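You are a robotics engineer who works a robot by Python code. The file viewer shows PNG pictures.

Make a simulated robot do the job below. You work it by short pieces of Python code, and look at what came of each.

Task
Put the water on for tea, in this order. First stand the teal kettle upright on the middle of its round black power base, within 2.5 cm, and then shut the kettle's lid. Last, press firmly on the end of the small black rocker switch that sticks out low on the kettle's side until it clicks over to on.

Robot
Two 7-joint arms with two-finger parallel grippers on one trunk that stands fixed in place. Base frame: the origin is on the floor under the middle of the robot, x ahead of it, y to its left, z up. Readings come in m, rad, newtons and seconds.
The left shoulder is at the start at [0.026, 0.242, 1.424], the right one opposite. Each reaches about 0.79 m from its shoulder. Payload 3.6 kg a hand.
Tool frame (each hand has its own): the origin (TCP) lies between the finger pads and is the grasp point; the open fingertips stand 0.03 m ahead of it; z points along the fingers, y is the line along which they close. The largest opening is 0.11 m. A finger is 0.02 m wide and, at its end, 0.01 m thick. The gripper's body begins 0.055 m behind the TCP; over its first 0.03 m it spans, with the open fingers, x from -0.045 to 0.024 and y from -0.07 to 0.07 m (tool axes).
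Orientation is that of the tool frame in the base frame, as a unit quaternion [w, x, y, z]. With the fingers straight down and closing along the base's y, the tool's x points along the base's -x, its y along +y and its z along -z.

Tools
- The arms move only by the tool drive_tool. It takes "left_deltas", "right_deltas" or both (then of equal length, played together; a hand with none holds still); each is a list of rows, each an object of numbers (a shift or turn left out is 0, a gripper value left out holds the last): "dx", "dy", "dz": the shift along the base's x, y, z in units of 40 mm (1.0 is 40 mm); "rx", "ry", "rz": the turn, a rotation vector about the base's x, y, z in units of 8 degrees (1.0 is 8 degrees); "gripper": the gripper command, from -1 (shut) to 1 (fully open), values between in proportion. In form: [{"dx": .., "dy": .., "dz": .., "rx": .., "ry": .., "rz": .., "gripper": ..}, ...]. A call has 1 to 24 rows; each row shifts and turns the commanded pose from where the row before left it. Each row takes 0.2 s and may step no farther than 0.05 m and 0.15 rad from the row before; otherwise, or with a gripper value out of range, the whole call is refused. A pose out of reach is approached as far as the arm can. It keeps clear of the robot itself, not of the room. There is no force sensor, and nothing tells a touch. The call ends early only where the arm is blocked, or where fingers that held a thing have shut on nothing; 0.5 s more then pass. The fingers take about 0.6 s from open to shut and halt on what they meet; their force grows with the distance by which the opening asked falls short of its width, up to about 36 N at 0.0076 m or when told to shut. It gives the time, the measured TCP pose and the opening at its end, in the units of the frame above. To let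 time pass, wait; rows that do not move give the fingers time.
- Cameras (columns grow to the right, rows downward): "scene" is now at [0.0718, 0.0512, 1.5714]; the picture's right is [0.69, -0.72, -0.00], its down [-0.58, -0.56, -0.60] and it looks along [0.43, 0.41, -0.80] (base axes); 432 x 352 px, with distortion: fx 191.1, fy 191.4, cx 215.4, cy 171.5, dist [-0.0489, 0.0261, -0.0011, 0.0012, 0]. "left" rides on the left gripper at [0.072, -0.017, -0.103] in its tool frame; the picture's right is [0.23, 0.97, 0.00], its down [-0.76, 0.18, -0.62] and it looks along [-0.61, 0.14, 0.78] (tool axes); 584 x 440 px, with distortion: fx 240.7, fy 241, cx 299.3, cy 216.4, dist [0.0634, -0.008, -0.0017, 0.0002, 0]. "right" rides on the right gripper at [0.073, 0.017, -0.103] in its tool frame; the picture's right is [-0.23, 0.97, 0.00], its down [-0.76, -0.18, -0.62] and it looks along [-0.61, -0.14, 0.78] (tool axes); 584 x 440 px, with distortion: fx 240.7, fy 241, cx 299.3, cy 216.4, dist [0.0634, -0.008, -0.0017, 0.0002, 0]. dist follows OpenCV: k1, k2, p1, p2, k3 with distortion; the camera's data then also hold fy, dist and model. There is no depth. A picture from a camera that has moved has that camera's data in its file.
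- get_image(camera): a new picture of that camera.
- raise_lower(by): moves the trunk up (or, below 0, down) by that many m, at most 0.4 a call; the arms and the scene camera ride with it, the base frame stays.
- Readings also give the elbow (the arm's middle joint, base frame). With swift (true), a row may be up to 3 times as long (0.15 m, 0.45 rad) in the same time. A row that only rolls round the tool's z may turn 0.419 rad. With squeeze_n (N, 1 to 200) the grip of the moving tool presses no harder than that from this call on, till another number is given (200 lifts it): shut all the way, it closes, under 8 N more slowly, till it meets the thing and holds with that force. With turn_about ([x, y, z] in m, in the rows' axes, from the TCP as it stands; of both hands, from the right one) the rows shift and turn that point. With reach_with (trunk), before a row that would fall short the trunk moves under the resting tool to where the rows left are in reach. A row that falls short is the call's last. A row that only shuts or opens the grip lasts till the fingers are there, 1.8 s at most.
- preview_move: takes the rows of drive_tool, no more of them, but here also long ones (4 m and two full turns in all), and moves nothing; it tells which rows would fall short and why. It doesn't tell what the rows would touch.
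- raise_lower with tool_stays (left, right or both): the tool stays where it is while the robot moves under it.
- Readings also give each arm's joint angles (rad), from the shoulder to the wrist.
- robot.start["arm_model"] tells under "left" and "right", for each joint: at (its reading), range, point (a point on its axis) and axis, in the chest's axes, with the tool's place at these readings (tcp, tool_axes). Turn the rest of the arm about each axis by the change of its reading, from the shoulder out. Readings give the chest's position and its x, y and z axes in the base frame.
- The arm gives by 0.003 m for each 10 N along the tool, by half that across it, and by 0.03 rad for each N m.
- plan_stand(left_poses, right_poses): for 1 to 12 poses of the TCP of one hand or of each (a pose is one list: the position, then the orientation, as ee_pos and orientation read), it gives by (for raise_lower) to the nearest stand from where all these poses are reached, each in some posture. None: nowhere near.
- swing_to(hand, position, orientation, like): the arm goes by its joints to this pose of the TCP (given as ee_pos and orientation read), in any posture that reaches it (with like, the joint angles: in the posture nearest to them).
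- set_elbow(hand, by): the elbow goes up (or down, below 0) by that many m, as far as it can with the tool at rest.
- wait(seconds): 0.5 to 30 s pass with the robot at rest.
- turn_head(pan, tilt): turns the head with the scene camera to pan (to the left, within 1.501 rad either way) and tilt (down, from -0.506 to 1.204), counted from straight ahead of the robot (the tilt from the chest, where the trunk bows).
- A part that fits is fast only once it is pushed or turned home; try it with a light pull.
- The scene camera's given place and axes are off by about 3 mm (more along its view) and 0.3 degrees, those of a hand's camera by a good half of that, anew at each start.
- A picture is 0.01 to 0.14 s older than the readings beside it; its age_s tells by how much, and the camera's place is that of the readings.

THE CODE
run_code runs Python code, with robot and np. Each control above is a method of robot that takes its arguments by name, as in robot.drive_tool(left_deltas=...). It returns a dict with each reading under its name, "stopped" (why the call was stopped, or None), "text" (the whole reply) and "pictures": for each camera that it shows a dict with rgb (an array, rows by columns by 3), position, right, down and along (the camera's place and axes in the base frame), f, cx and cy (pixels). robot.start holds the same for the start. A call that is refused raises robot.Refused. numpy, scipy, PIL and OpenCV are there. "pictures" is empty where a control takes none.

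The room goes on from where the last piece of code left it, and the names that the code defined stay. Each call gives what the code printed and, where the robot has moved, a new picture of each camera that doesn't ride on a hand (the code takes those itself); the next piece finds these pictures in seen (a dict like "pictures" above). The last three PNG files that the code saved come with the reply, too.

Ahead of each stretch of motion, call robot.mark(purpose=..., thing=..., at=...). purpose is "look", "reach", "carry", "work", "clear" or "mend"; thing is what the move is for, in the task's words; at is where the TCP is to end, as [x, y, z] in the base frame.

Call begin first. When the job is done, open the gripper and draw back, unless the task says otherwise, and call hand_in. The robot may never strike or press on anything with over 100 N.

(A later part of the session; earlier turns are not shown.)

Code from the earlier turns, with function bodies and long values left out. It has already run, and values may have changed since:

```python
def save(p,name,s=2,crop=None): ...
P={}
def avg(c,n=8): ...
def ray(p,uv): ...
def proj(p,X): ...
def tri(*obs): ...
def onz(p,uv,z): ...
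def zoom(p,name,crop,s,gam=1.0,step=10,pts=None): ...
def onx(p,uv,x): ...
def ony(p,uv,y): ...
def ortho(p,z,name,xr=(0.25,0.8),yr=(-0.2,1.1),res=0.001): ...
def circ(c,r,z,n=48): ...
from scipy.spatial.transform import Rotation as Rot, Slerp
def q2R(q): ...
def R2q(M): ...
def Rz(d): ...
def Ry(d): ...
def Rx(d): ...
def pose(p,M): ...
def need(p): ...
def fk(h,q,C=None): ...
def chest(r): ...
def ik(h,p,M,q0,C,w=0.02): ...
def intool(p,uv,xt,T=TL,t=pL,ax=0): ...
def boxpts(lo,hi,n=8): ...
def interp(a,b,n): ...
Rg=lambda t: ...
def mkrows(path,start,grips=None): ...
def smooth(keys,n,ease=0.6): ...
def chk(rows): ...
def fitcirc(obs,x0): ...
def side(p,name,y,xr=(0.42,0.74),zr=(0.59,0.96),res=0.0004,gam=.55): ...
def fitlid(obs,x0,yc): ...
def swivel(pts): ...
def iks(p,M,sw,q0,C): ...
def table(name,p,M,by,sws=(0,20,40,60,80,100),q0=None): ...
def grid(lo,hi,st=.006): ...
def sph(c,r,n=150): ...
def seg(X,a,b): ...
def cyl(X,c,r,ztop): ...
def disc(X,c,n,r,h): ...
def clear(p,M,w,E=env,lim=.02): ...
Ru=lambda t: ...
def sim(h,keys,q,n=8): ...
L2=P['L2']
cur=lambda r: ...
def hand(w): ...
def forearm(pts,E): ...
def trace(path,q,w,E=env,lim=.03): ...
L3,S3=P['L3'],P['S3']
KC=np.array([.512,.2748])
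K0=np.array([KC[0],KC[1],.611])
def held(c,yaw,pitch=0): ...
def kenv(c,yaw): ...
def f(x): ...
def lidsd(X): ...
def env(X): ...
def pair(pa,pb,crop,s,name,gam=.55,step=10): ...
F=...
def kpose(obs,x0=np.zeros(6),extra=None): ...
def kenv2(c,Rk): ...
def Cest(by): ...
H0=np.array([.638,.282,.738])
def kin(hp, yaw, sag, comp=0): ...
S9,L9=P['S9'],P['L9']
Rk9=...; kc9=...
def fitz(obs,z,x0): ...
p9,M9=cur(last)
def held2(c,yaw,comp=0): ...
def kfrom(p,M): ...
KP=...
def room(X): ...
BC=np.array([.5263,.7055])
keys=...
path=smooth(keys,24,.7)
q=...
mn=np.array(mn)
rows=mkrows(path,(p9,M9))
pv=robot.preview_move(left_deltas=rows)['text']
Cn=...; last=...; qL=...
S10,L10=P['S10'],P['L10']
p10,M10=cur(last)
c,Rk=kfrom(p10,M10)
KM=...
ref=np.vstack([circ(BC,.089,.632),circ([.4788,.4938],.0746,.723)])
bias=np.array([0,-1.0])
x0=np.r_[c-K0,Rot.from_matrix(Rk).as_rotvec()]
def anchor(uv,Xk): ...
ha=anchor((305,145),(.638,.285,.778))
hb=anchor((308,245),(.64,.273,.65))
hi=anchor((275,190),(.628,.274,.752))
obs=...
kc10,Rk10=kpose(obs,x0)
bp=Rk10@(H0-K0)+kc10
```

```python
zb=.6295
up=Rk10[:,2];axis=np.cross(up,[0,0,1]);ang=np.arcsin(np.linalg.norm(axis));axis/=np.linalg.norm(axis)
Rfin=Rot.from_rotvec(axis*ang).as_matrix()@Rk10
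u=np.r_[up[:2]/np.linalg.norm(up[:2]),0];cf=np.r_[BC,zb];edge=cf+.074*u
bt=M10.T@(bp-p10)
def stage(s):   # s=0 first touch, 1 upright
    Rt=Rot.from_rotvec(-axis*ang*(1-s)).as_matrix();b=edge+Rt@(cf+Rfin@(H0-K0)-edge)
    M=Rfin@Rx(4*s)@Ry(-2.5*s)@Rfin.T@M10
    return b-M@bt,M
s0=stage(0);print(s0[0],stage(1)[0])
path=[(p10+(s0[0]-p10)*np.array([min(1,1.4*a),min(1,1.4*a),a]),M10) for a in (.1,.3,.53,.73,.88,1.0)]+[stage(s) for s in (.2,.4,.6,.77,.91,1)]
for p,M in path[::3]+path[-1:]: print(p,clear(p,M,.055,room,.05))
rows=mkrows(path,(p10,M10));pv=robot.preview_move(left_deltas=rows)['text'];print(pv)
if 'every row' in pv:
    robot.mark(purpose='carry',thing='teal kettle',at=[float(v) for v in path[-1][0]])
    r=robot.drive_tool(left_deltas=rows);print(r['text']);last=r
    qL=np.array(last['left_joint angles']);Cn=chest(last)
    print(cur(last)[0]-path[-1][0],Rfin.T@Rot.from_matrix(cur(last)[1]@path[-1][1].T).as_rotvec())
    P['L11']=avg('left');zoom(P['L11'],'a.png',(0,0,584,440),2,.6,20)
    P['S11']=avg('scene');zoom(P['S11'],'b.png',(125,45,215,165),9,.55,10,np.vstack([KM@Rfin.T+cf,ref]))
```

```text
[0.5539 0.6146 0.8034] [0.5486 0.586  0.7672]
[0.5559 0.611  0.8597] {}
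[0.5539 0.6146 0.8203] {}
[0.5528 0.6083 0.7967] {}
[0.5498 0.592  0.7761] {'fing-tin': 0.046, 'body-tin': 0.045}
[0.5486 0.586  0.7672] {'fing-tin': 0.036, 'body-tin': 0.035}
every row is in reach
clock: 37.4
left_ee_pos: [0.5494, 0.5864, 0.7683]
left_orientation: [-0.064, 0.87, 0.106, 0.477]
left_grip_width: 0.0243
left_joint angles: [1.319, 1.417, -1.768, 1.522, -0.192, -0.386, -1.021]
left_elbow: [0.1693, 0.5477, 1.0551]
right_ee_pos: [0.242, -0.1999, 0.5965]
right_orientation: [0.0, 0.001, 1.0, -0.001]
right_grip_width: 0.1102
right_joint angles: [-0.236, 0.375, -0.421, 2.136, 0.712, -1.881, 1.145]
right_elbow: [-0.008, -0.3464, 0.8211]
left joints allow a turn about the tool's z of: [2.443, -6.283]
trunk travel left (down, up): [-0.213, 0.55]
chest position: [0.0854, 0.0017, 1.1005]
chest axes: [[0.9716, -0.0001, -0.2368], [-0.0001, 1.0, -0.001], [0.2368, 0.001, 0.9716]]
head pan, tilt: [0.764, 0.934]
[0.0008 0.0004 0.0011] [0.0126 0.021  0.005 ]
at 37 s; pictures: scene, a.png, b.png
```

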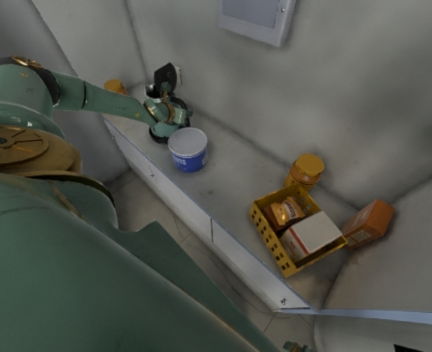

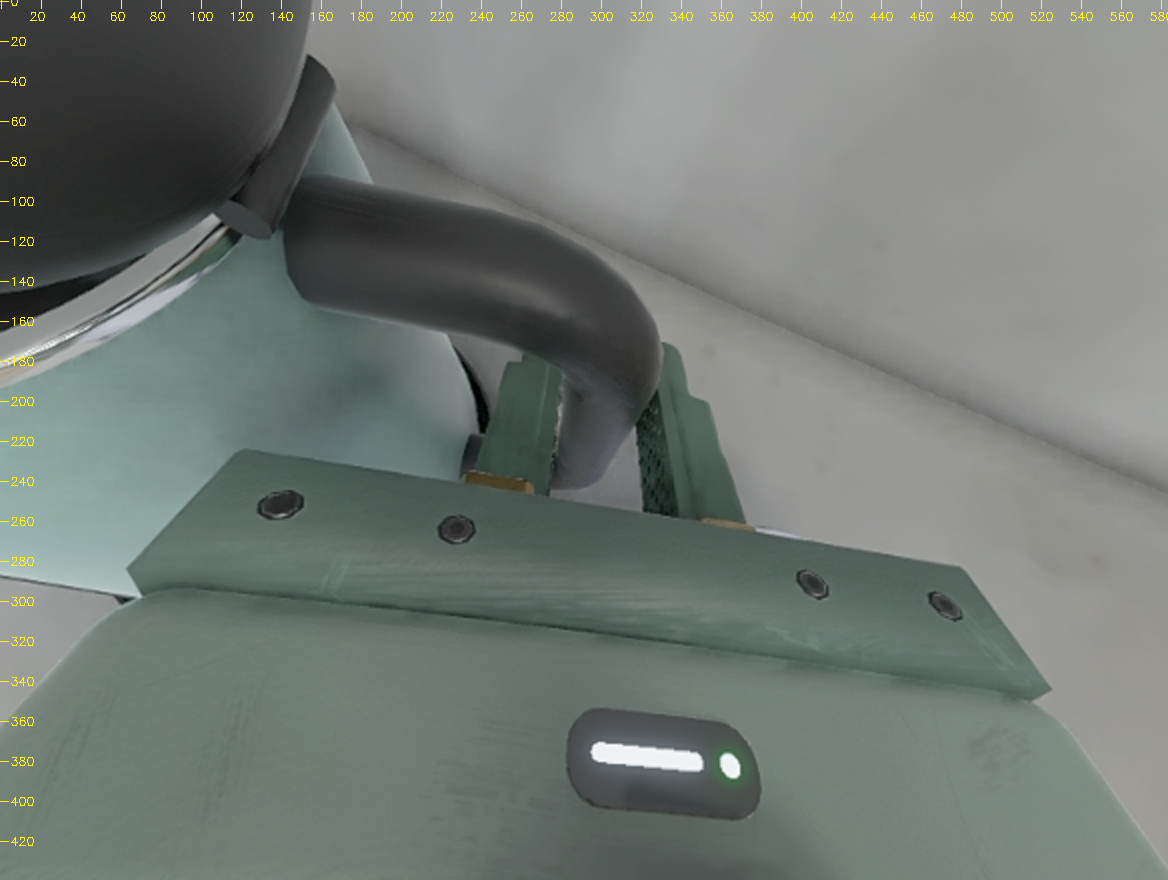

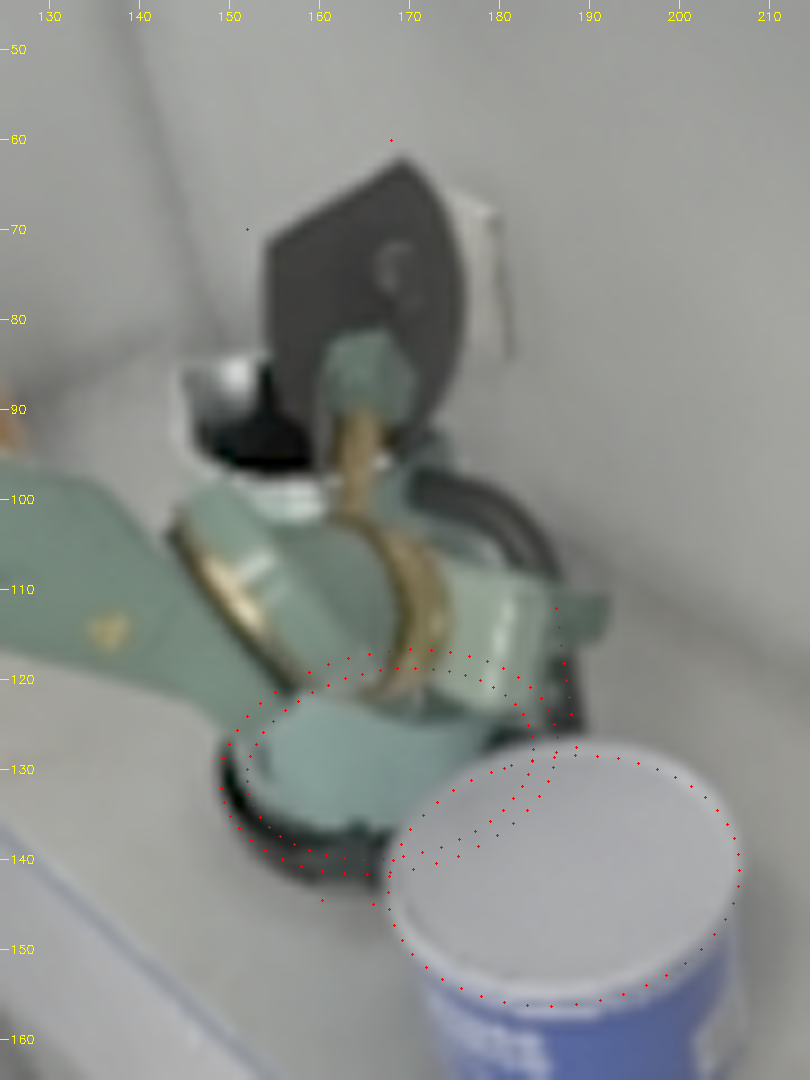

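```python
S11,L11=P['S11'],P['L11']
p11,M11=cur(last)
x0=np.r_[cf-K0,Rot.from_matrix(Rfin).as_rotvec()]
obs=[(L11,F['h1'],(136.5,117),.5),(L11,F['h2'],(167.5,42),.5),(L11,hb,(285,243),.3),
     (S11,np.array([.5545,.2338,.917]),np.array([154,71.5])-[1,1.5],.4),(S11,np.array([.552,.319,.917]),np.array([169.3,62])-[0,2.3],.4)]
kc11,Rk11=kpose(obs,x0,lambda T:np.array([(M11.T@(T(H0)[0]-p11))[1]*500,(T(K0)[0,2]-zb)*300]))
def kall(c,Rk):
    def E(X):
        Xk=(X-np.array(c))@Rk+K0;e=env(Xk);o={k:e[k] for k in ['kettle','lid','knob','topbar']};o['bar']=seg(Xk,(.64,.282,.66),(.636,.282,.765))-.012;o.update(room(X));return o
    return E
E=kall(kc11,Rk11)
for s in [0,.02,.04,.06]: print(s,clear(p11-s*M11[:,2],M11,.052,E,.03))
```

```text
centre [0.5316 0.7137 0.6308] ypr [-80.4869   1.8143   0.731 ] res [-0.  -0.4 -0.2  0.5 -0.6 -0.3 -0.3  0.1 -0.1  0.2  1.2  0.4] lowest 0.6282055738515302
0 {'fing-kettle': 0.017, 'fing-topbar': 0.005, 'fing-bar': 0.013, 'body-kettle': 0.017, 'body-lid': 0.023, 'cam-lid': 0.027}
0.02 {'fing-kettle': 0.021, 'fing-topbar': 0.005, 'fing-bar': 0.013, 'body-kettle': 0.028, 'body-lid': 0.024}
0.04 {'fing-kettle': 0.024, 'fing-topbar': 0.006, 'fing-bar': 0.016, 'body-lid': 0.03}
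0.06 {'fing-kettle': 0.029, 'fing-topbar': 0.017, 'fing-bar': 0.028}
at 37 s; pictures: none, as the robot has not moved
```

```python
kyaw=-80.0;kc=np.array([.531,.713,zb]);Rk=Rz(kyaw)
def W(X): return Rk@(np.array(X,float)-K0)+kc
Ml=Rz(kyaw+2.5)@Ru(42)
tip=W([.618,.243,.875]);pl=tip-.03*Ml[:,2]
w1=p11-.06*M11[:,2]-[0,0,.001]
path=smooth([(p11,M11),(p11-.035*M11[:,2]-[0,0,.001],M11),(w1+[0,0,.003],M11),(w1-.012*M11[:,2]+[0,0,.04],Rz(kyaw+2.5)@Ru(50)),(pl,Ml)],11,.5)
for p,M in path: print(p,clear(p,M,.052,E,.02))
rows=[dict(gripper=-.05)]+mkrows(path,(p11,M11),[None]*6+[-1]*5)
pv=robot.preview_move(left_deltas=rows)['text'];print(pv)
if 'every row' in pv:
    robot.mark(purpose='clear',thing='teal kettle',at=[float(v) for v in pl])
    r=robot.drive_tool(left_deltas=rows);print(r['text']);last=r
    qL=np.array(last['left_joint angles']);Cn=chest(last)
    P['L12']=avg('left');zoom(P['L12'],'a.png',(0,0,584,440),2,.55,20)
    P['S12']=avg('scene');zoom(P['S12'],'b.png',(125,45,215,165),9,.55,10,np.vstack([KM@Rk.T+kc,ref]))
```

```text
[0.5419 0.5845 0.7724] {'fing-kettle': 0.019, 'fing-topbar': 0.006, 'fing-bar': 0.013}
[0.5326 0.582  0.7781] {'fing-topbar': 0.006, 'fing-bar': 0.013}
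[0.5202 0.5788 0.7865] {'fing-topbar': 0.006, 'fing-bar': 0.014}
[0.5035 0.5745 0.7983] {'fing-topbar': 0.014}
[0.4948 0.5722 0.8178] {}
[0.4907 0.5711 0.843 ] {}
[0.4908 0.5735 0.8651] {'fing-lid': 0.018}
[0.4919 0.58   0.8836] {'fing-lid': 0.014}
[0.4938 0.5872 0.8977] {'fing-lid': 0.009}
[0.4961 0.5934 0.9079] {'fing-lid': 0.005}
[0.4985 0.5987 0.9158] {'fing-lid': 0.001, 'fing-knob': 0.017}
every row is in reach
clock: 40.6
left_ee_pos: [0.4975, 0.6016, 0.9164]
left_orientation: [-0.031, 0.929, 0.106, 0.354]
left_grip_width: 0.0
left_joint angles: [1.168, 1.735, -1.143, 1.745, 1.581, -0.759, -2.552]
left_elbow: [0.09, 0.5557, 1.1174]
right_ee_pos: [0.2411, -0.2, 0.5959]
right_orientation: [0.0, 0.001, 1.0, -0.001]
right_grip_width: 0.1102
right_joint angles: [-0.236, 0.375, -0.421, 2.136, 0.712, -1.881, 1.145]
right_elbow: [-0.008, -0.3464, 0.8211]
left joints allow a turn about the tool's z of: [0.349, -5.411]
trunk travel left (down, up): [-0.213, 0.55]
chest position: [0.0845, 0.0005, 1.1011]
chest axes: [[0.9717, 0.0, -0.2363], [0.0, 1.0, -0.0002], [0.2363, 0.0002, 0.9717]]
head pan, tilt: [0.764, 0.934]
at 41 s; pictures: scene, a.png, b.png
```

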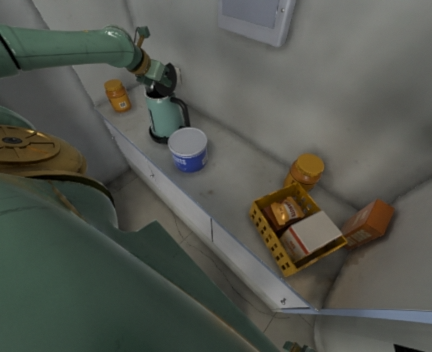

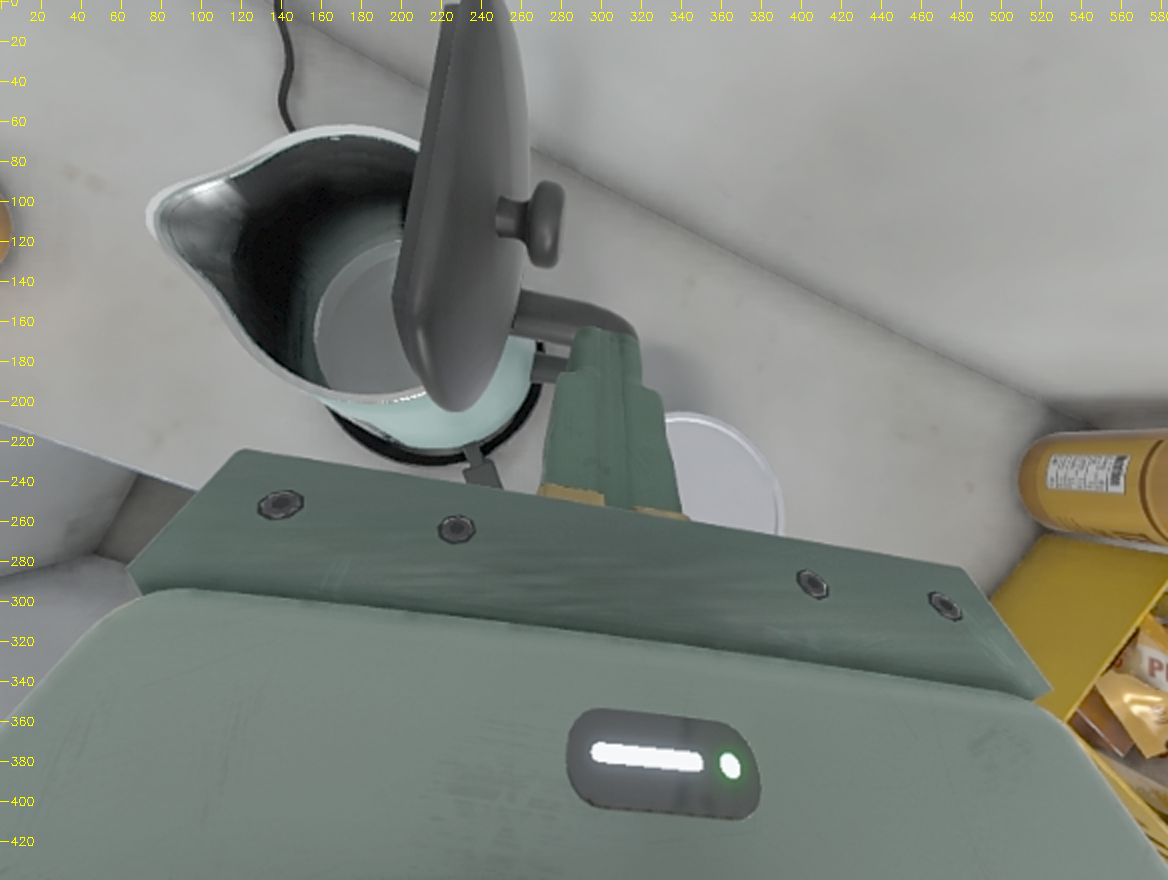

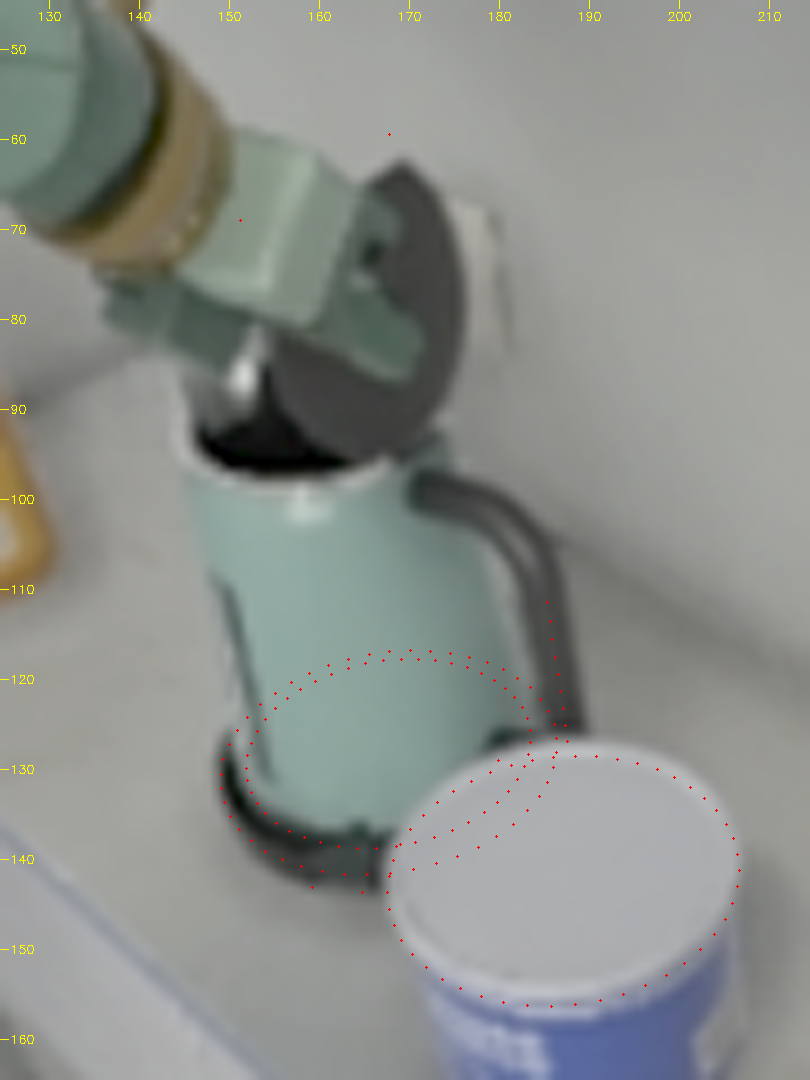

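```python
S12,L12=P['S12'],P['L12']
zoom(L12,'a.png',(60,40,330,260),4.5,.6,10)
rimuv=[(150,66.5),(172,63.5),(195,66.5),(208,71),(122,165),(140,184),(165,195.5),(190,199),(210,197)]
for z in [.820,.823,.826]: print(z,fitz([(L12,rimuv)],z,[.53,.71,.058]),onz(L12,(74,108),z))
print('foot',fitz([(L12,[(180,214),(198,222),(218,224.5),(243,219),(258,204),(264,190)])],.648,[.53,.71,.077]))
print('base',fitz([(L12,[(163,204),(178,220),(198,230),(220,232.5),(245,225),(262,210),(270,193),(272,172)])],.631,[.53,.71,.089]))
ortho(L12,.635,'b.png',xr=(.38,.66),yr=(.52,.84),res=.0004)
print('knob',tri((L12,(277,111)),(S11,(169,74.5))),'corner',tri((L12,(197,147)),(S11,(154,72.5))))
```

```text
0.82 (array([0.529 , 0.7031, 0.0575]), np.float64(0.001034036548484031)) [0.509  0.7814 0.82  ]
0.823 (array([0.5283, 0.7019, 0.0567]), np.float64(0.0010200255711464712)) [0.5086 0.7792 0.823 ]
0.826 (array([0.5277, 0.7007, 0.056 ]), np.float64(0.0010060148642009603)) [0.5082 0.777  0.826 ]
foot (array([0.5251, 0.707 , 0.078 ]), np.float64(0.0016774275577827735))
base (array([0.5251, 0.7088, 0.0902]), np.float64(0.0005487189254017588))
knob (array([0.5408, 0.6308, 0.9112]), [np.float64(0.0013052653580426176), np.float64(0.0013052653580427171)]) corner (array([0.5006, 0.6557, 0.9251]), [np.float64(0.0002651168838369202), np.float64(0.0002651168838367405)])
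at 41 s; pictures: a.png, b.png
```

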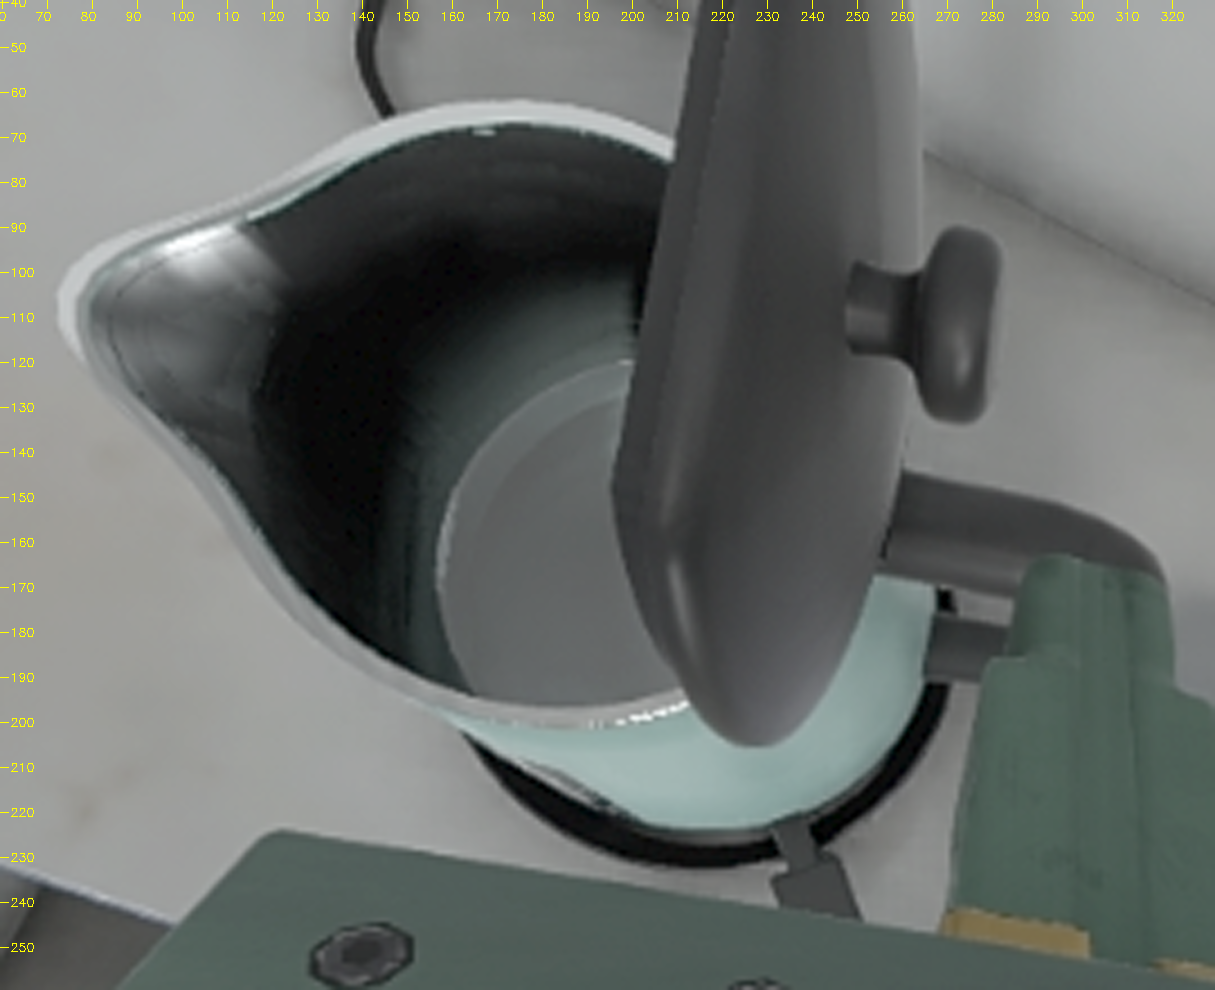

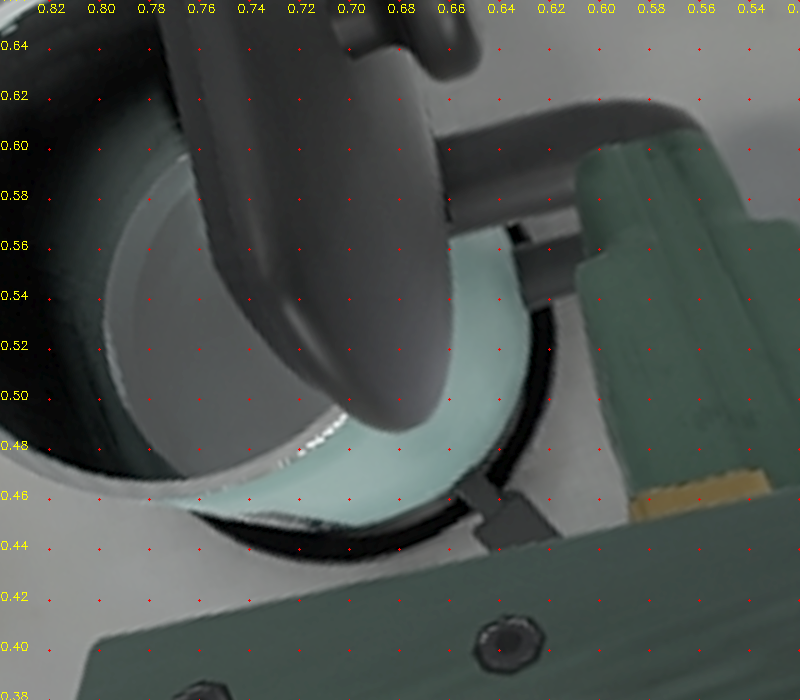

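```python
RC=np.array([.5285,.704]);haz=-75.7
ef=-np.array([np.cos(np.radians(haz)),np.sin(np.radians(haz)),0]);ez=np.array([0,0,1.]);el=np.cross(ef,ez)  # el: away from the hand
HG=np.r_[RC,.824]-.0654*ef;print(HG,el)
tipbox=grid((-.01,-.01,.005),(.01,.01,.0295),.005)-[0,0,.03]
def lidpose(th,extra=0,rad=.082,lat=-.028):
    s=np.clip(1-th/79,0,1);M=Rz(-77.5+14*s)@Ru(42-8*s);a=np.radians(th)
    er=ef*np.cos(a)+ez*np.sin(a);en=-ef*np.sin(a)+ez*np.cos(a)
    n=.007+extra-((tipbox@M.T)@en).min()
    return HG+rad*er+n*en+lat*el-.03*M[:,2],M
c0=cur(last)
pathA=[lidpose(79,.018,.076,-.031),lidpose(79,.006,.08,-.029)]+[lidpose(t) for t in (76,69,61,53)]
pathB=[lidpose(t) for t in (45,36,27,19,12,7,3,0)]
for p,M in pathA+pathB: print(p,p+.03*M[:,2])
rows=mkrows(pathA+pathB,c0);pv=robot.preview_move(left_deltas=rows)['text'];print(pv)
if 'every row' in pv:
    robot.mark(purpose='work',thing="kettle's lid",at=[float(v) for v in pathB[-1][0]])
    r=robot.drive_tool(left_deltas=rows[:len(pathA)]);print(r['text']);last=r
    P['L13']=avg('left');zoom(P['L13'],'a.png',(0,0,584,440),2,.55,20,circ(RC,.0575,.82))
    P['S13']=avg('scene');zoom(P['S13'],'b.png',(125,45,215,165),9,.55,10,np.vstack([KM@Rk.T+kc,ref]))
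```

```text
[0.5447 0.6406 0.824 ] [ 0.969  0.247 -0.   ]
[0.5002 0.6082 0.9278] [0.5198 0.6125 0.9055]
[0.4991 0.6208 0.9295] [0.5187 0.6252 0.9072]
[0.4976 0.6311 0.9304] [0.517  0.6356 0.908 ]
[0.4955 0.6405 0.9298] [0.5145 0.6454 0.9072]
[0.4931 0.6513 0.9276] [0.5117 0.6565 0.9047]
[0.4907 0.6618 0.9237] [0.5089 0.6674 0.9005]
[0.4886 0.6718 0.918 ] [0.5063 0.6777 0.8945]
[0.4864 0.682  0.9097] [0.5036 0.6883 0.8859]
[0.4846 0.6908 0.8995] [0.5013 0.6975 0.8755]
[0.4834 0.6972 0.8891] [0.4996 0.7041 0.8648]
[0.4827 0.7015 0.8792] [0.4984 0.7086 0.8547]
[0.4824 0.7037 0.8718] [0.4978 0.711  0.8471]
[0.4823 0.705  0.8657] [0.4975 0.7124 0.8409]
[0.4823 0.7057 0.861 ] [0.4973 0.7132 0.8362]
every row is in reach
clock: 42.1
left_ee_pos: [0.4918, 0.6607, 0.9231]
left_orientation: [-0.049, 0.932, 0.14, 0.33]
left_grip_width: 0.0
left_joint angles: [1.164, 1.707, -1.1, 1.543, 1.745, -0.855, -2.7]
left_elbow: [0.0975, 0.5527, 1.1164]
right_ee_pos: [0.2411, -0.2, 0.5959]
right_orientation: [0.0, 0.001, 1.0, -0.001]
right_grip_width: 0.1102
right_joint angles: [-0.236, 0.375, -0.421, 2.136, 0.712, -1.881, 1.145]
right_elbow: [-0.008, -0.3464, 0.8211]
left joints allow a turn about the tool's z of: [0.175, -5.585]
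trunk travel left (down, up): [-0.213, 0.55]
chest position: [0.0845, 0.0006, 1.1011]
chest axes: [[0.9717, 0.0, -0.2363], [0.0, 1.0, -0.0002], [0.2363, 0.0002, 0.9717]]
head pan, tilt: [0.764, 0.934]
at 42 s; pictures: scene, a.png, b.png
```

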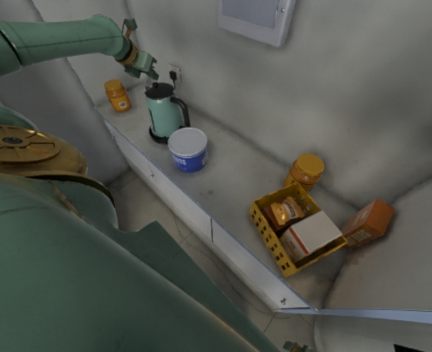

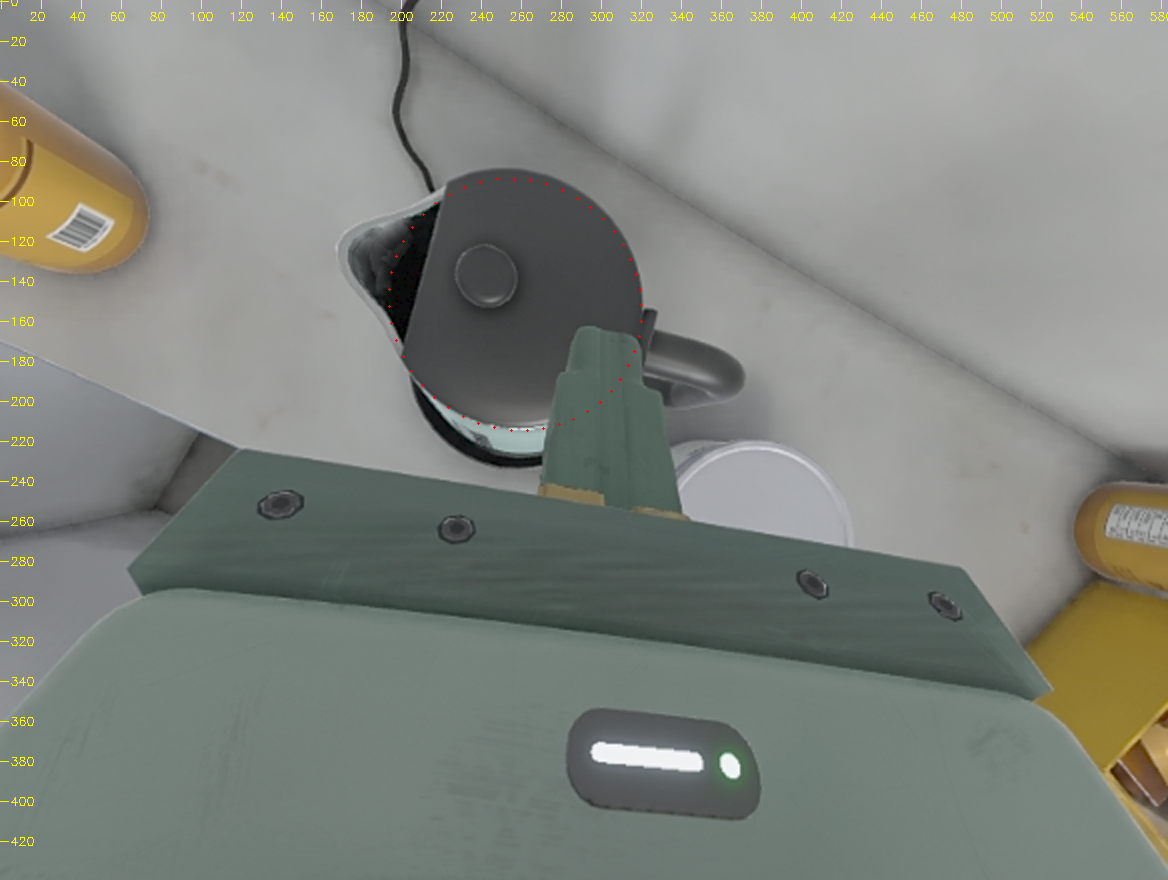

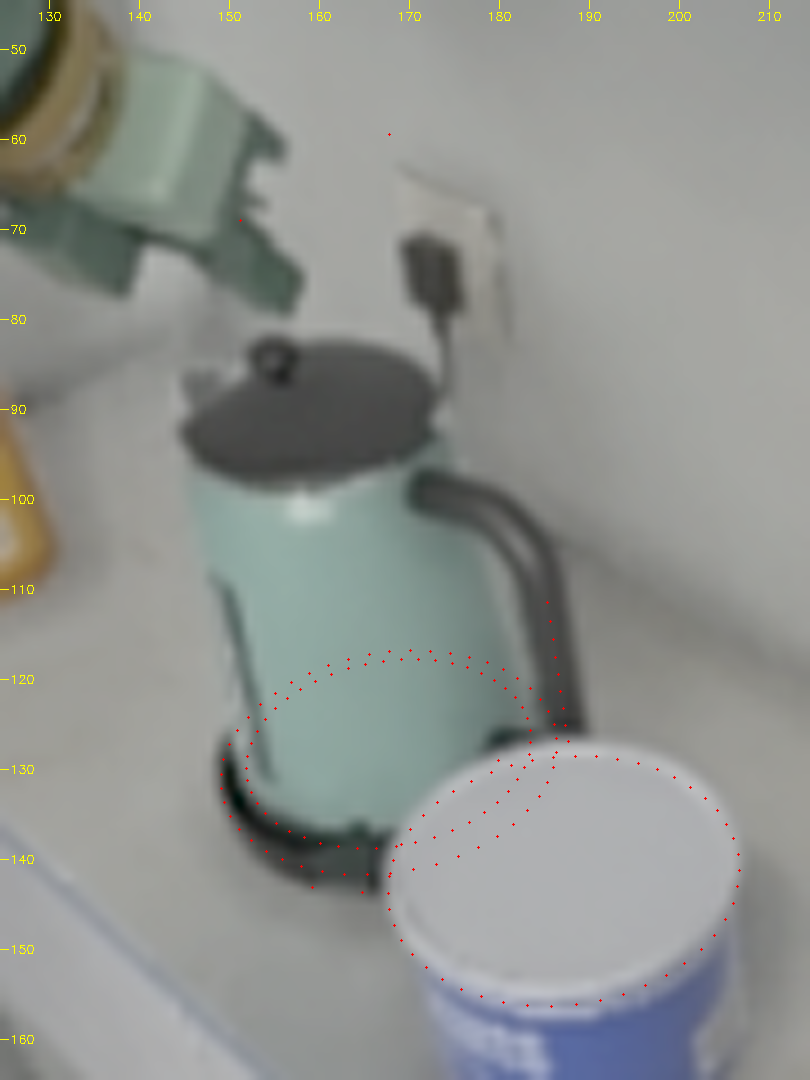

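```python
S13,L13=P['S13'],P['L13']
print('knob',tri((L13,(242.5,137.3)),(S13,(154.8,83.8+1))))
print('spout',tri((L13,(169,124.5)),(L12,(74,108))))
zoom(L13,'a.png',(160,75,335,240),6,.6,10)
zoom(S13,'b.png',(138,76,182,108),24,.7,5)
# switch in the world
Rk=Rz(haz-2.5);kc=np.array([.526,.706,.627])
swa,swb=W([.57,.1627,.6324]),W([.5912,.1748,.631]);print(swa,swb)
print('paddle inner corners before',onz(L3,(235,178.7),.632),onz(L3,(250.3,173.7),.632),'now',onz(L12,(231,235),.648),onz(L12,(246.3,229.5),.648),'pred',W(onz(L3,(235,178.7),.632)),W(onz(L3,(250.3,173.7),.632)))
print('stem root',tri((L3,(238,163)),(S3,(252.3-.7,179.5+1.3))),'inner corner',tri((L3,(235,178.7)),(L2,(284,161))))
```

```text
knob (array([0.5257, 0.7184, 0.8478]), [np.float64(0.0009435203842669191), np.float64(0.000943520384267068)])
spout (array([0.5104, 0.7831, 0.818 ]), [np.float64(0.0011586940707635893), np.float64(0.0011586940707633924)])
[0.4281 0.6263 0.6484] [0.4443 0.608  0.647 ]
paddle inner corners before [0.5575 0.1857 0.632 ] [0.5761 0.1978 0.632 ] now [0.4482 0.6496 0.648 ] [0.465  0.6313 0.648 ] pred [0.4481 0.6432 0.648 ] [0.4637 0.6275 0.648 ]
stem root (array([0.5567, 0.2081, 0.6289]), [np.float64(0.0004963384564614189), np.float64(0.000496338456461391)]) inner corner (array([0.5569, 0.1858, 0.627 ]), [np.float64(0.0006468034498319683), np.float64(0.0006468034498319953)])
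at 42 s; pictures: a.png, b.png
```

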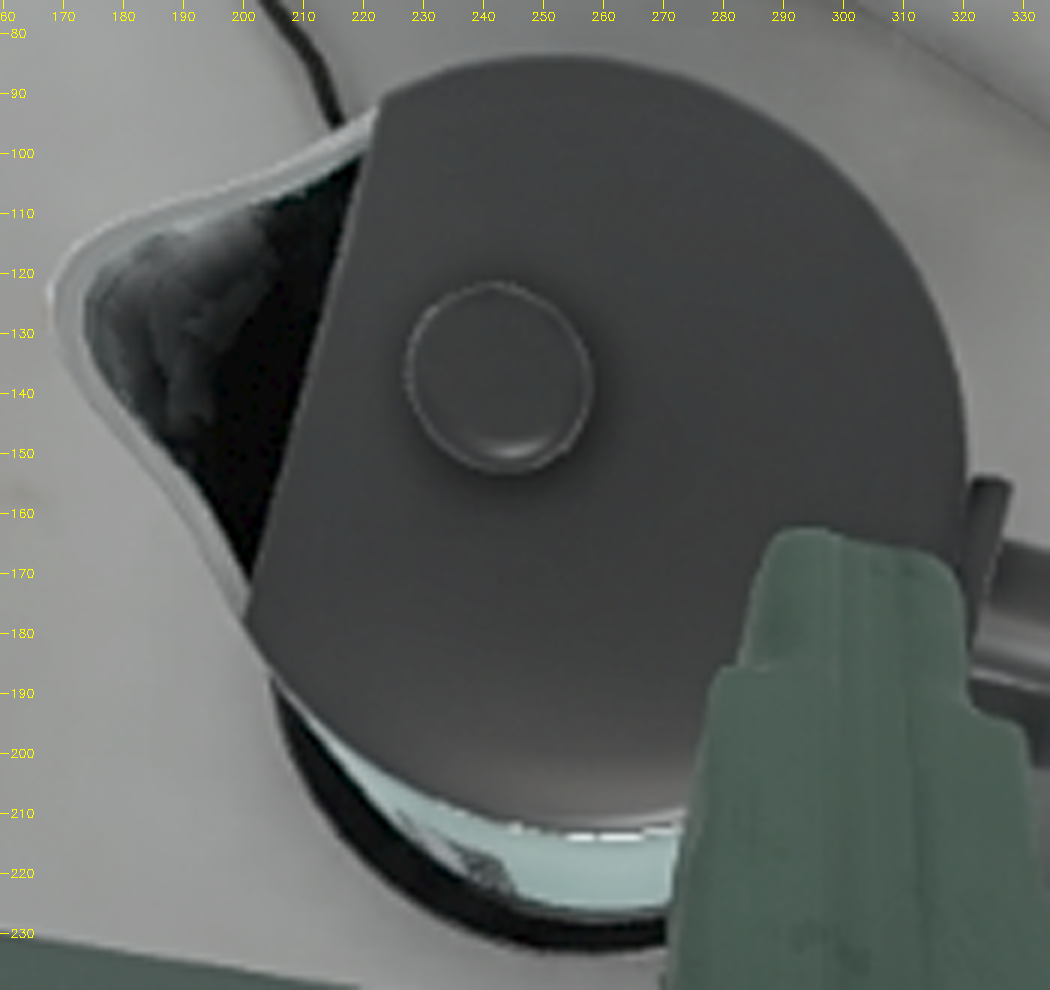

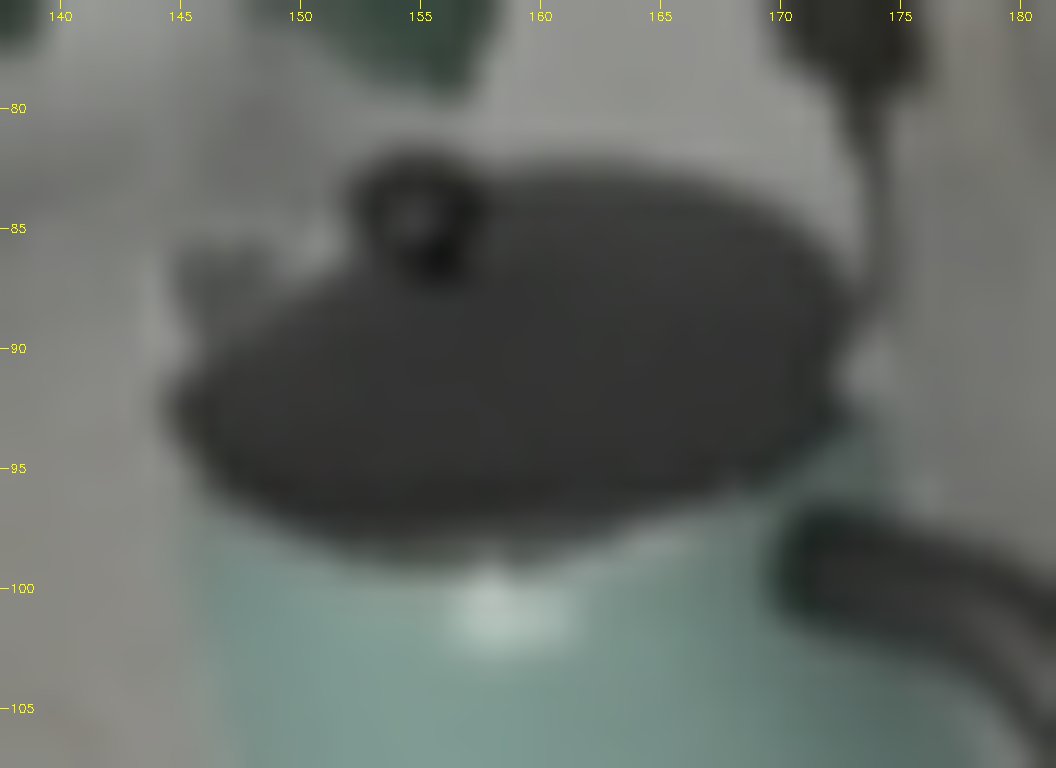

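```python
kc=np.array([.527,.706,.627])
def E2(X):
    Xk=(X-kc)@Rk+K0;e=env(Xk)
    return dict(kettle=cyl(Xk,KC,np.interp(Xk[:,2],[.612,.64,.806],[.079,.079,.061]),.818),knob=seg(X,(.526,.718,.83),(.526,.718,.84))-.012,topbar=e['topbar'],
      bar=seg(Xk,(.64,.282,.66),(.636,.282,.765))-.012,tin=cyl(X,np.array([.4788,.4938]),.076,.724),base=cyl(X,BC,.09,.632),counter=X[:,2]-.611)
PP=np.array([.443,.6275,.647])
def swpose(h,M,PP): return PP+[0,0,h]-M@np.array([-.009,0,.029]),M
for yaw in [-50,-62,-75]:
    for t in [18,25]: print(yaw,t,clear(*swpose(-.012,Rz(yaw)@Ru(t),PP),0,E2,.035))
Ms=Rz(-62)@Ru(23)
c0=cur(last)
path=smooth([c0,(swpose(.21,Ms,PP)[0]+[.012,.008,0],Rz(-68)@Ru(34)),(swpose(.12,Ms,PP)[0]-[.003,.002,0],Rz(-64)@Ru(27)),swpose(.014,Ms,PP)],13,.6)
for p,M in path: print(p,clear(p,M,0,E2,.035))
rows=mkrows(path,c0);print(chk(rows),robot.preview_move(left_deltas=rows+[dict(dz=-.8)])['text'])
```

```text
-50 18 {'fing-kettle': 0.017, 'fing-base': 0.01, 'fing-counter': 0.023, 'body-tin': -0.011, 'cam-kettle': -0.007}
-50 25 {'fing-kettle': 0.018, 'fing-base': 0.012, 'fing-counter': 0.023, 'body-tin': -0.011, 'cam-kettle': 0.013}
-62 18 {'fing-kettle': 0.016, 'fing-base': 0.009, 'fing-counter': 0.023, 'body-kettle': 0.033, 'body-tin': -0.0, 'cam-kettle': -0.011}
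-62 25 {'fing-kettle': 0.016, 'fing-base': 0.011, 'fing-counter': 0.023, 'body-tin': 0.001, 'cam-kettle': 0.009}
-75 18 {'fing-kettle': 0.015, 'fing-base': 0.009, 'fing-counter': 0.023, 'body-kettle': 0.023, 'body-tin': 0.005, 'cam-kettle': -0.012, 'cam-topbar': 0.035}
-75 25 {'fing-kettle': 0.016, 'fing-base': 0.011, 'fing-counter': 0.023, 'body-kettle': 0.034, 'body-tin': 0.006, 'cam-kettle': 0.006}
[0.4846 0.6559 0.9191] {}
[0.4756 0.6498 0.9133] {}
[0.4641 0.642  0.904 ] {}
[0.4534 0.6348 0.8897] {}
[0.4464 0.6301 0.8678] {'fing-kettle': 0.027}
[0.4404 0.6262 0.8374] {'fing-kettle': 0.031}
[0.4374 0.6241 0.8041] {'fing-kettle': 0.031}
[0.4373 0.6241 0.7741] {'fing-kettle': 0.029}
[0.4376 0.6243 0.7477] {'fing-kettle': 0.026}
[0.4382 0.6247 0.7264] {'fing-kettle': 0.023, 'cam-kettle': 0.02}
[0.4389 0.6252 0.7107] {'fing-kettle': 0.021, 'body-tin': 0.021, 'cam-kettle': 0.011}
[0.4397 0.6256 0.6997] {'fing-kettle': 0.019, 'body-tin': 0.011, 'cam-kettle': 0.008}
[0.4403 0.6261 0.6912] {'fing-kettle': 0.017, 'fing-base': 0.034, 'body-tin': 0.005, 'cam-kettle': 0.006}
(np.float64(0.03341872693760831), np.float64(0.04839834909623441)) every row is in reach
at 42 s; pictures: scene
```

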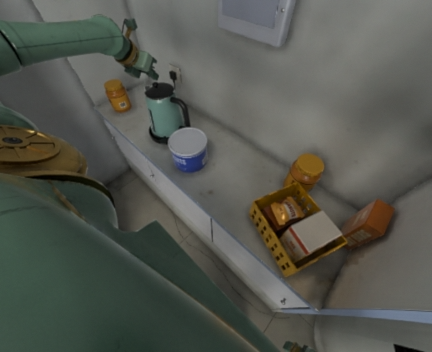

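```python
res=[]
for yaw in [-60,-70,-80,-90,-100]:
    for t in [26,32,38]:
        for sd in [0,-8,-15]:
            M=Rz(yaw)@Ry(sd)@Ru(t);d=clear(*swpose(-.012,M,PP),0,E2,.05);d={k:v for k,v in d.items() if not k.startswith('fing')}
            res.append((min(d.values()) if d else .05,yaw,t,sd,d))
for x in sorted(res,key=lambda x:-x[0])[:22]: print(x)
```

```text
(0.03, -80, 38, -15, {'body-kettle': 0.047, 'body-tin': 0.035, 'cam-kettle': 0.03})
(0.029, -70, 38, -15, {'body-tin': 0.029, 'cam-kettle': 0.04})
(0.027, -100, 38, 0, {'body-kettle': 0.027, 'body-tin': 0.031, 'cam-kettle': 0.031})
(0.025, -90, 38, -8, {'body-kettle': 0.035, 'body-tin': 0.031, 'cam-kettle': 0.025})
(0.024, -80, 38, -8, {'body-kettle': 0.047, 'body-tin': 0.024, 'cam-kettle': 0.033})
(0.023, -70, 32, -15, {'body-kettle': 0.048, 'body-tin': 0.028, 'cam-kettle': 0.023})
(0.021, -90, 38, 0, {'body-kettle': 0.038, 'body-tin': 0.021, 'cam-kettle': 0.035})
(0.019, -60, 32, -15, {'body-tin': 0.019, 'cam-kettle': 0.033})
(0.019, -60, 38, -15, {'body-tin': 0.019, 'cam-kettle': 0.05})
(0.019, -90, 38, -15, {'body-kettle': 0.034, 'body-tin': 0.041, 'cam-kettle': 0.019})
(0.019, -100, 32, 0, {'body-kettle': 0.019, 'body-tin': 0.024, 'cam-kettle': 0.019})
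(0.018, -70, 38, -8, {'body-tin': 0.018, 'cam-kettle': 0.04})
(0.017, -60, 26, -15, {'body-kettle': 0.046, 'body-tin': 0.019, 'cam-kettle': 0.017})
(0.017, -70, 32, -8, {'body-kettle': 0.048, 'body-tin': 0.017, 'cam-kettle': 0.023})
(0.017, -100, 38, -8, {'body-kettle': 0.023, 'body-tin': 0.039, 'cam-kettle': 0.017})
(0.016, -80, 32, -8, {'body-kettle': 0.039, 'body-tin': 0.022, 'cam-kettle': 0.016})
(0.016, -90, 32, 0, {'body-kettle': 0.029, 'body-tin': 0.016, 'cam-kettle': 0.021})
(0.013, -80, 32, -15, {'body-kettle': 0.038, 'body-tin': 0.034, 'cam-kettle': 0.013})
(0.012, -80, 38, 0, {'body-kettle': 0.048, 'body-tin': 0.012, 'cam-kettle': 0.039})
(0.011, -60, 38, -8, {'body-tin': 0.011, 'cam-kettle': 0.047})
(0.01, -60, 32, -8, {'body-tin': 0.01, 'cam-kettle': 0.03})
(0.009, -60, 26, -8, {'body-kettle': 0.046, 'body-tin': 0.009, 'cam-kettle': 0.013})
at 42 s; pictures: none, as the robot has not moved
```

```python
Ms=Rz(-74)@Ry(-14)@Ru(35)
low=tipbox[np.argmin((tipbox@Ms.T)[:,2])];print(low,Ms[:,2])
CT=np.array([-.009,-.0065,.029])
def swpose(h,M,PP): return PP+[0,0,h]-M@CT,M
path=smooth([c0,(swpose(.215,Ms,PP)[0]+[.014,.01,0],Rz(-73)@Ry(-4)@Ru(38)),(swpose(.12,Ms,PP)[0]-[.002,.001,0],Rz(-74)@Ry(-11)@Ru(36)),swpose(.014,Ms,PP)],13,.6)
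for p,M in path: print(p,clear(p,M,0,E2,.035))
rows=mkrows(path,c0);pv=robot.preview_move(left_deltas=rows+[dict(dz=-.8)])['text'];print(chk(rows),pv)
if 'every row' in pv:
    robot.mark(purpose='reach',thing='rocker switch',at=[float(v) for v in path[-1][0]])
    r=robot.drive_tool(left_deltas=rows);print(r['text']);last=r
    print(cur(last)[0]-path[-1][0],Rot.from_matrix(cur(last)[1]@Ms.T).as_rotvec())
    P['L14']=avg('left');zoom(P['L14'],'a.png',(0,0,584,440),2,.55,20,np.array([PP,[.4482,.6496,.648],[.465,.6313,.648],[.429,.632,.648],[.446,.6135,.648]]))
    P['S14']=avg('scene');zoom(P['S14'],'b.png',(110,60,215,175),9,.55,10,np.array([PP]))
```

```text
[-0.01   -0.01   -0.0005] [ 0.606  -0.0324 -0.7948]
[0.4837 0.6561 0.9198] {}
[0.4733 0.6503 0.9148] {}
[0.4604 0.643  0.9064] {}
[0.4486 0.6361 0.8931] {}
[0.4414 0.6312 0.8716] {'fing-kettle': 0.032}
[0.4353 0.627  0.8404] {'fing-kettle': 0.033}
[0.4321 0.6247 0.8059] {'fing-kettle': 0.034}
[0.4319 0.6246 0.7751] {'fing-kettle': 0.031}
[0.4321 0.6247 0.7482] {'fing-kettle': 0.028}
[0.4325 0.6249 0.7266] {'fing-kettle': 0.026}
[0.433  0.6251 0.7106] {'fing-kettle': 0.023, 'cam-kettle': 0.033}
[0.4335 0.6254 0.6993] {'fing-kettle': 0.022, 'cam-kettle': 0.032}
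[0.4339 0.6256 0.6906] {'fing-kettle': 0.02, 'body-tin': 0.031, 'cam-kettle': 0.03}
(np.float64(0.034709079501426265), np.float64(0.04278747015468351)) left hand would fall short: row 9, 10, 11, 12, 14 (row 9: joint 3, 7 at its end (1 is at the shoulder); short by 0.011 m and 0.017 rad; another posture of the arm reaches the last pose; with reach_with the robot looks for a place from which the rows are in reach)
at 42 s; pictures: scene
```

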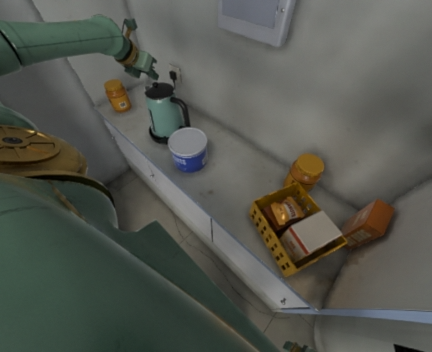

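```python
qL=np.array(last['left_joint angles']);Cn=chest(last)
def swpath(yaw,t,sd):
    M=Rz(yaw)@Ry(sd)@Ru(t);sl=Slerp([0,1],Rot.from_matrix([c0[1],M]))
    return M,smooth([c0,(swpose(.215,M,PP)[0]+[.014,.01,0],sl(.3).as_matrix()),(swpose(.12,M,PP)[0]-[.002,.001,0],sl(.7).as_matrix()),swpose(.014,M,PP)],13,.6)
for yaw,t,sd in [(-70,33,-14),(-66,32,-16),(-62,31,-18),(-56,30,-21),(-70,38,-14),(-66,38,-17),(-80,40,-8),(-88,42,0)]:
    M,pa=swpath(yaw,t,sd);d=clear(*swpose(-.012,M,PP),0,E2,.05)
    print(yaw,t,sd,{k:v for k,v in d.items() if not k.startswith('fing')},robot.preview_move(left_deltas=mkrows(pa,c0)+[dict(dz=-.2)]*5)['text'][:130])
    q=qL
    for p,Mm in pa: q,e1,e2=ik('left',p,Mm,q,Cn)
    print('    ',q.round(2),round(swivel(fk('left',q,Cn)[2])),round(e1,3))
```

```text
-70 33 -14 {'body-kettle': 0.049, 'body-tin': 0.021, 'cam-kettle': 0.025} left hand would fall short: row 10, 11, 12, 14 (row 10: joint 3, 7 at its end (1 is at the shoulder); short by 0.01 m and 0.017 ra
     [-0.12  1.03  0.21  1.34  1.6  -0.82 -2.97] 81 0.001
-66 32 -16 {'body-tin': 0.021, 'cam-kettle': 0.027} left hand would fall short: row 11, 12, 13, 15 (row 11: joint 3, 7 at its end (1 is at the shoulder); short by 0.017 m and 0.017 r
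     [-0.16  1.24 -0.04  1.33  1.8  -0.56 -2.97] 101 0.0
-62 31 -18 {'body-tin': 0.019, 'cam-kettle': 0.029} left hand would fall short: row 10, 11, 13 (row 10: joint 7 at its end (1 is at the shoulder); short by 0.004 m and 0.0 rad; anoth
     [-0.1   1.35 -0.25  1.33  1.94 -0.42 -2.97] 112 0.0
-56 30 -21 {'body-tin': 0.016, 'cam-kettle': 0.035} every row is in reach
     [ 0.11  1.44 -0.6   1.34  2.1  -0.27 -2.97] 121 0.0
-70 38 -14 {'body-tin': 0.021, 'cam-kettle': 0.039} left hand would fall short: row 11, 12, 14 (row 11: joint 3, 7 at its end (1 is at the shoulder); short by 0.017 m and 0.017 rad; 
     [-0.26  1.21  0.03  1.39  1.64 -0.43 -2.97] 101 0.002
-66 38 -17 {'body-tin': 0.023, 'cam-kettle': 0.044} left hand would fall short: row 11, 12, 14, 15 (row 11: joint 3, 7 at its end (1 is at the shoulder); short by 0.017 m and 0.017 r
     [ 1.47  1.48 -2.2   1.37  0.89  0.16 -1.98] 138 0.0
-80 40 -8 {'body-tin': 0.019, 'cam-kettle': 0.039} left hand would fall short: row 9, 10, 11, 13 (row 9: joint 3, 7 at its end (1 is at the shoulder); short by 0.01 m and 0.017 rad;
     [ 1.65  1.47 -2.41  1.35  0.75  0.22 -2.12] 141 0.0
-88 42 0 {'body-kettle': 0.047, 'body-tin': 0.018, 'cam-kettle': 0.049} every row is in reach
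     [ 0.59  1.5  -1.25  1.38  0.52  0.14 -2.16] 133 0.0
at 42 s; pictures: scene
```

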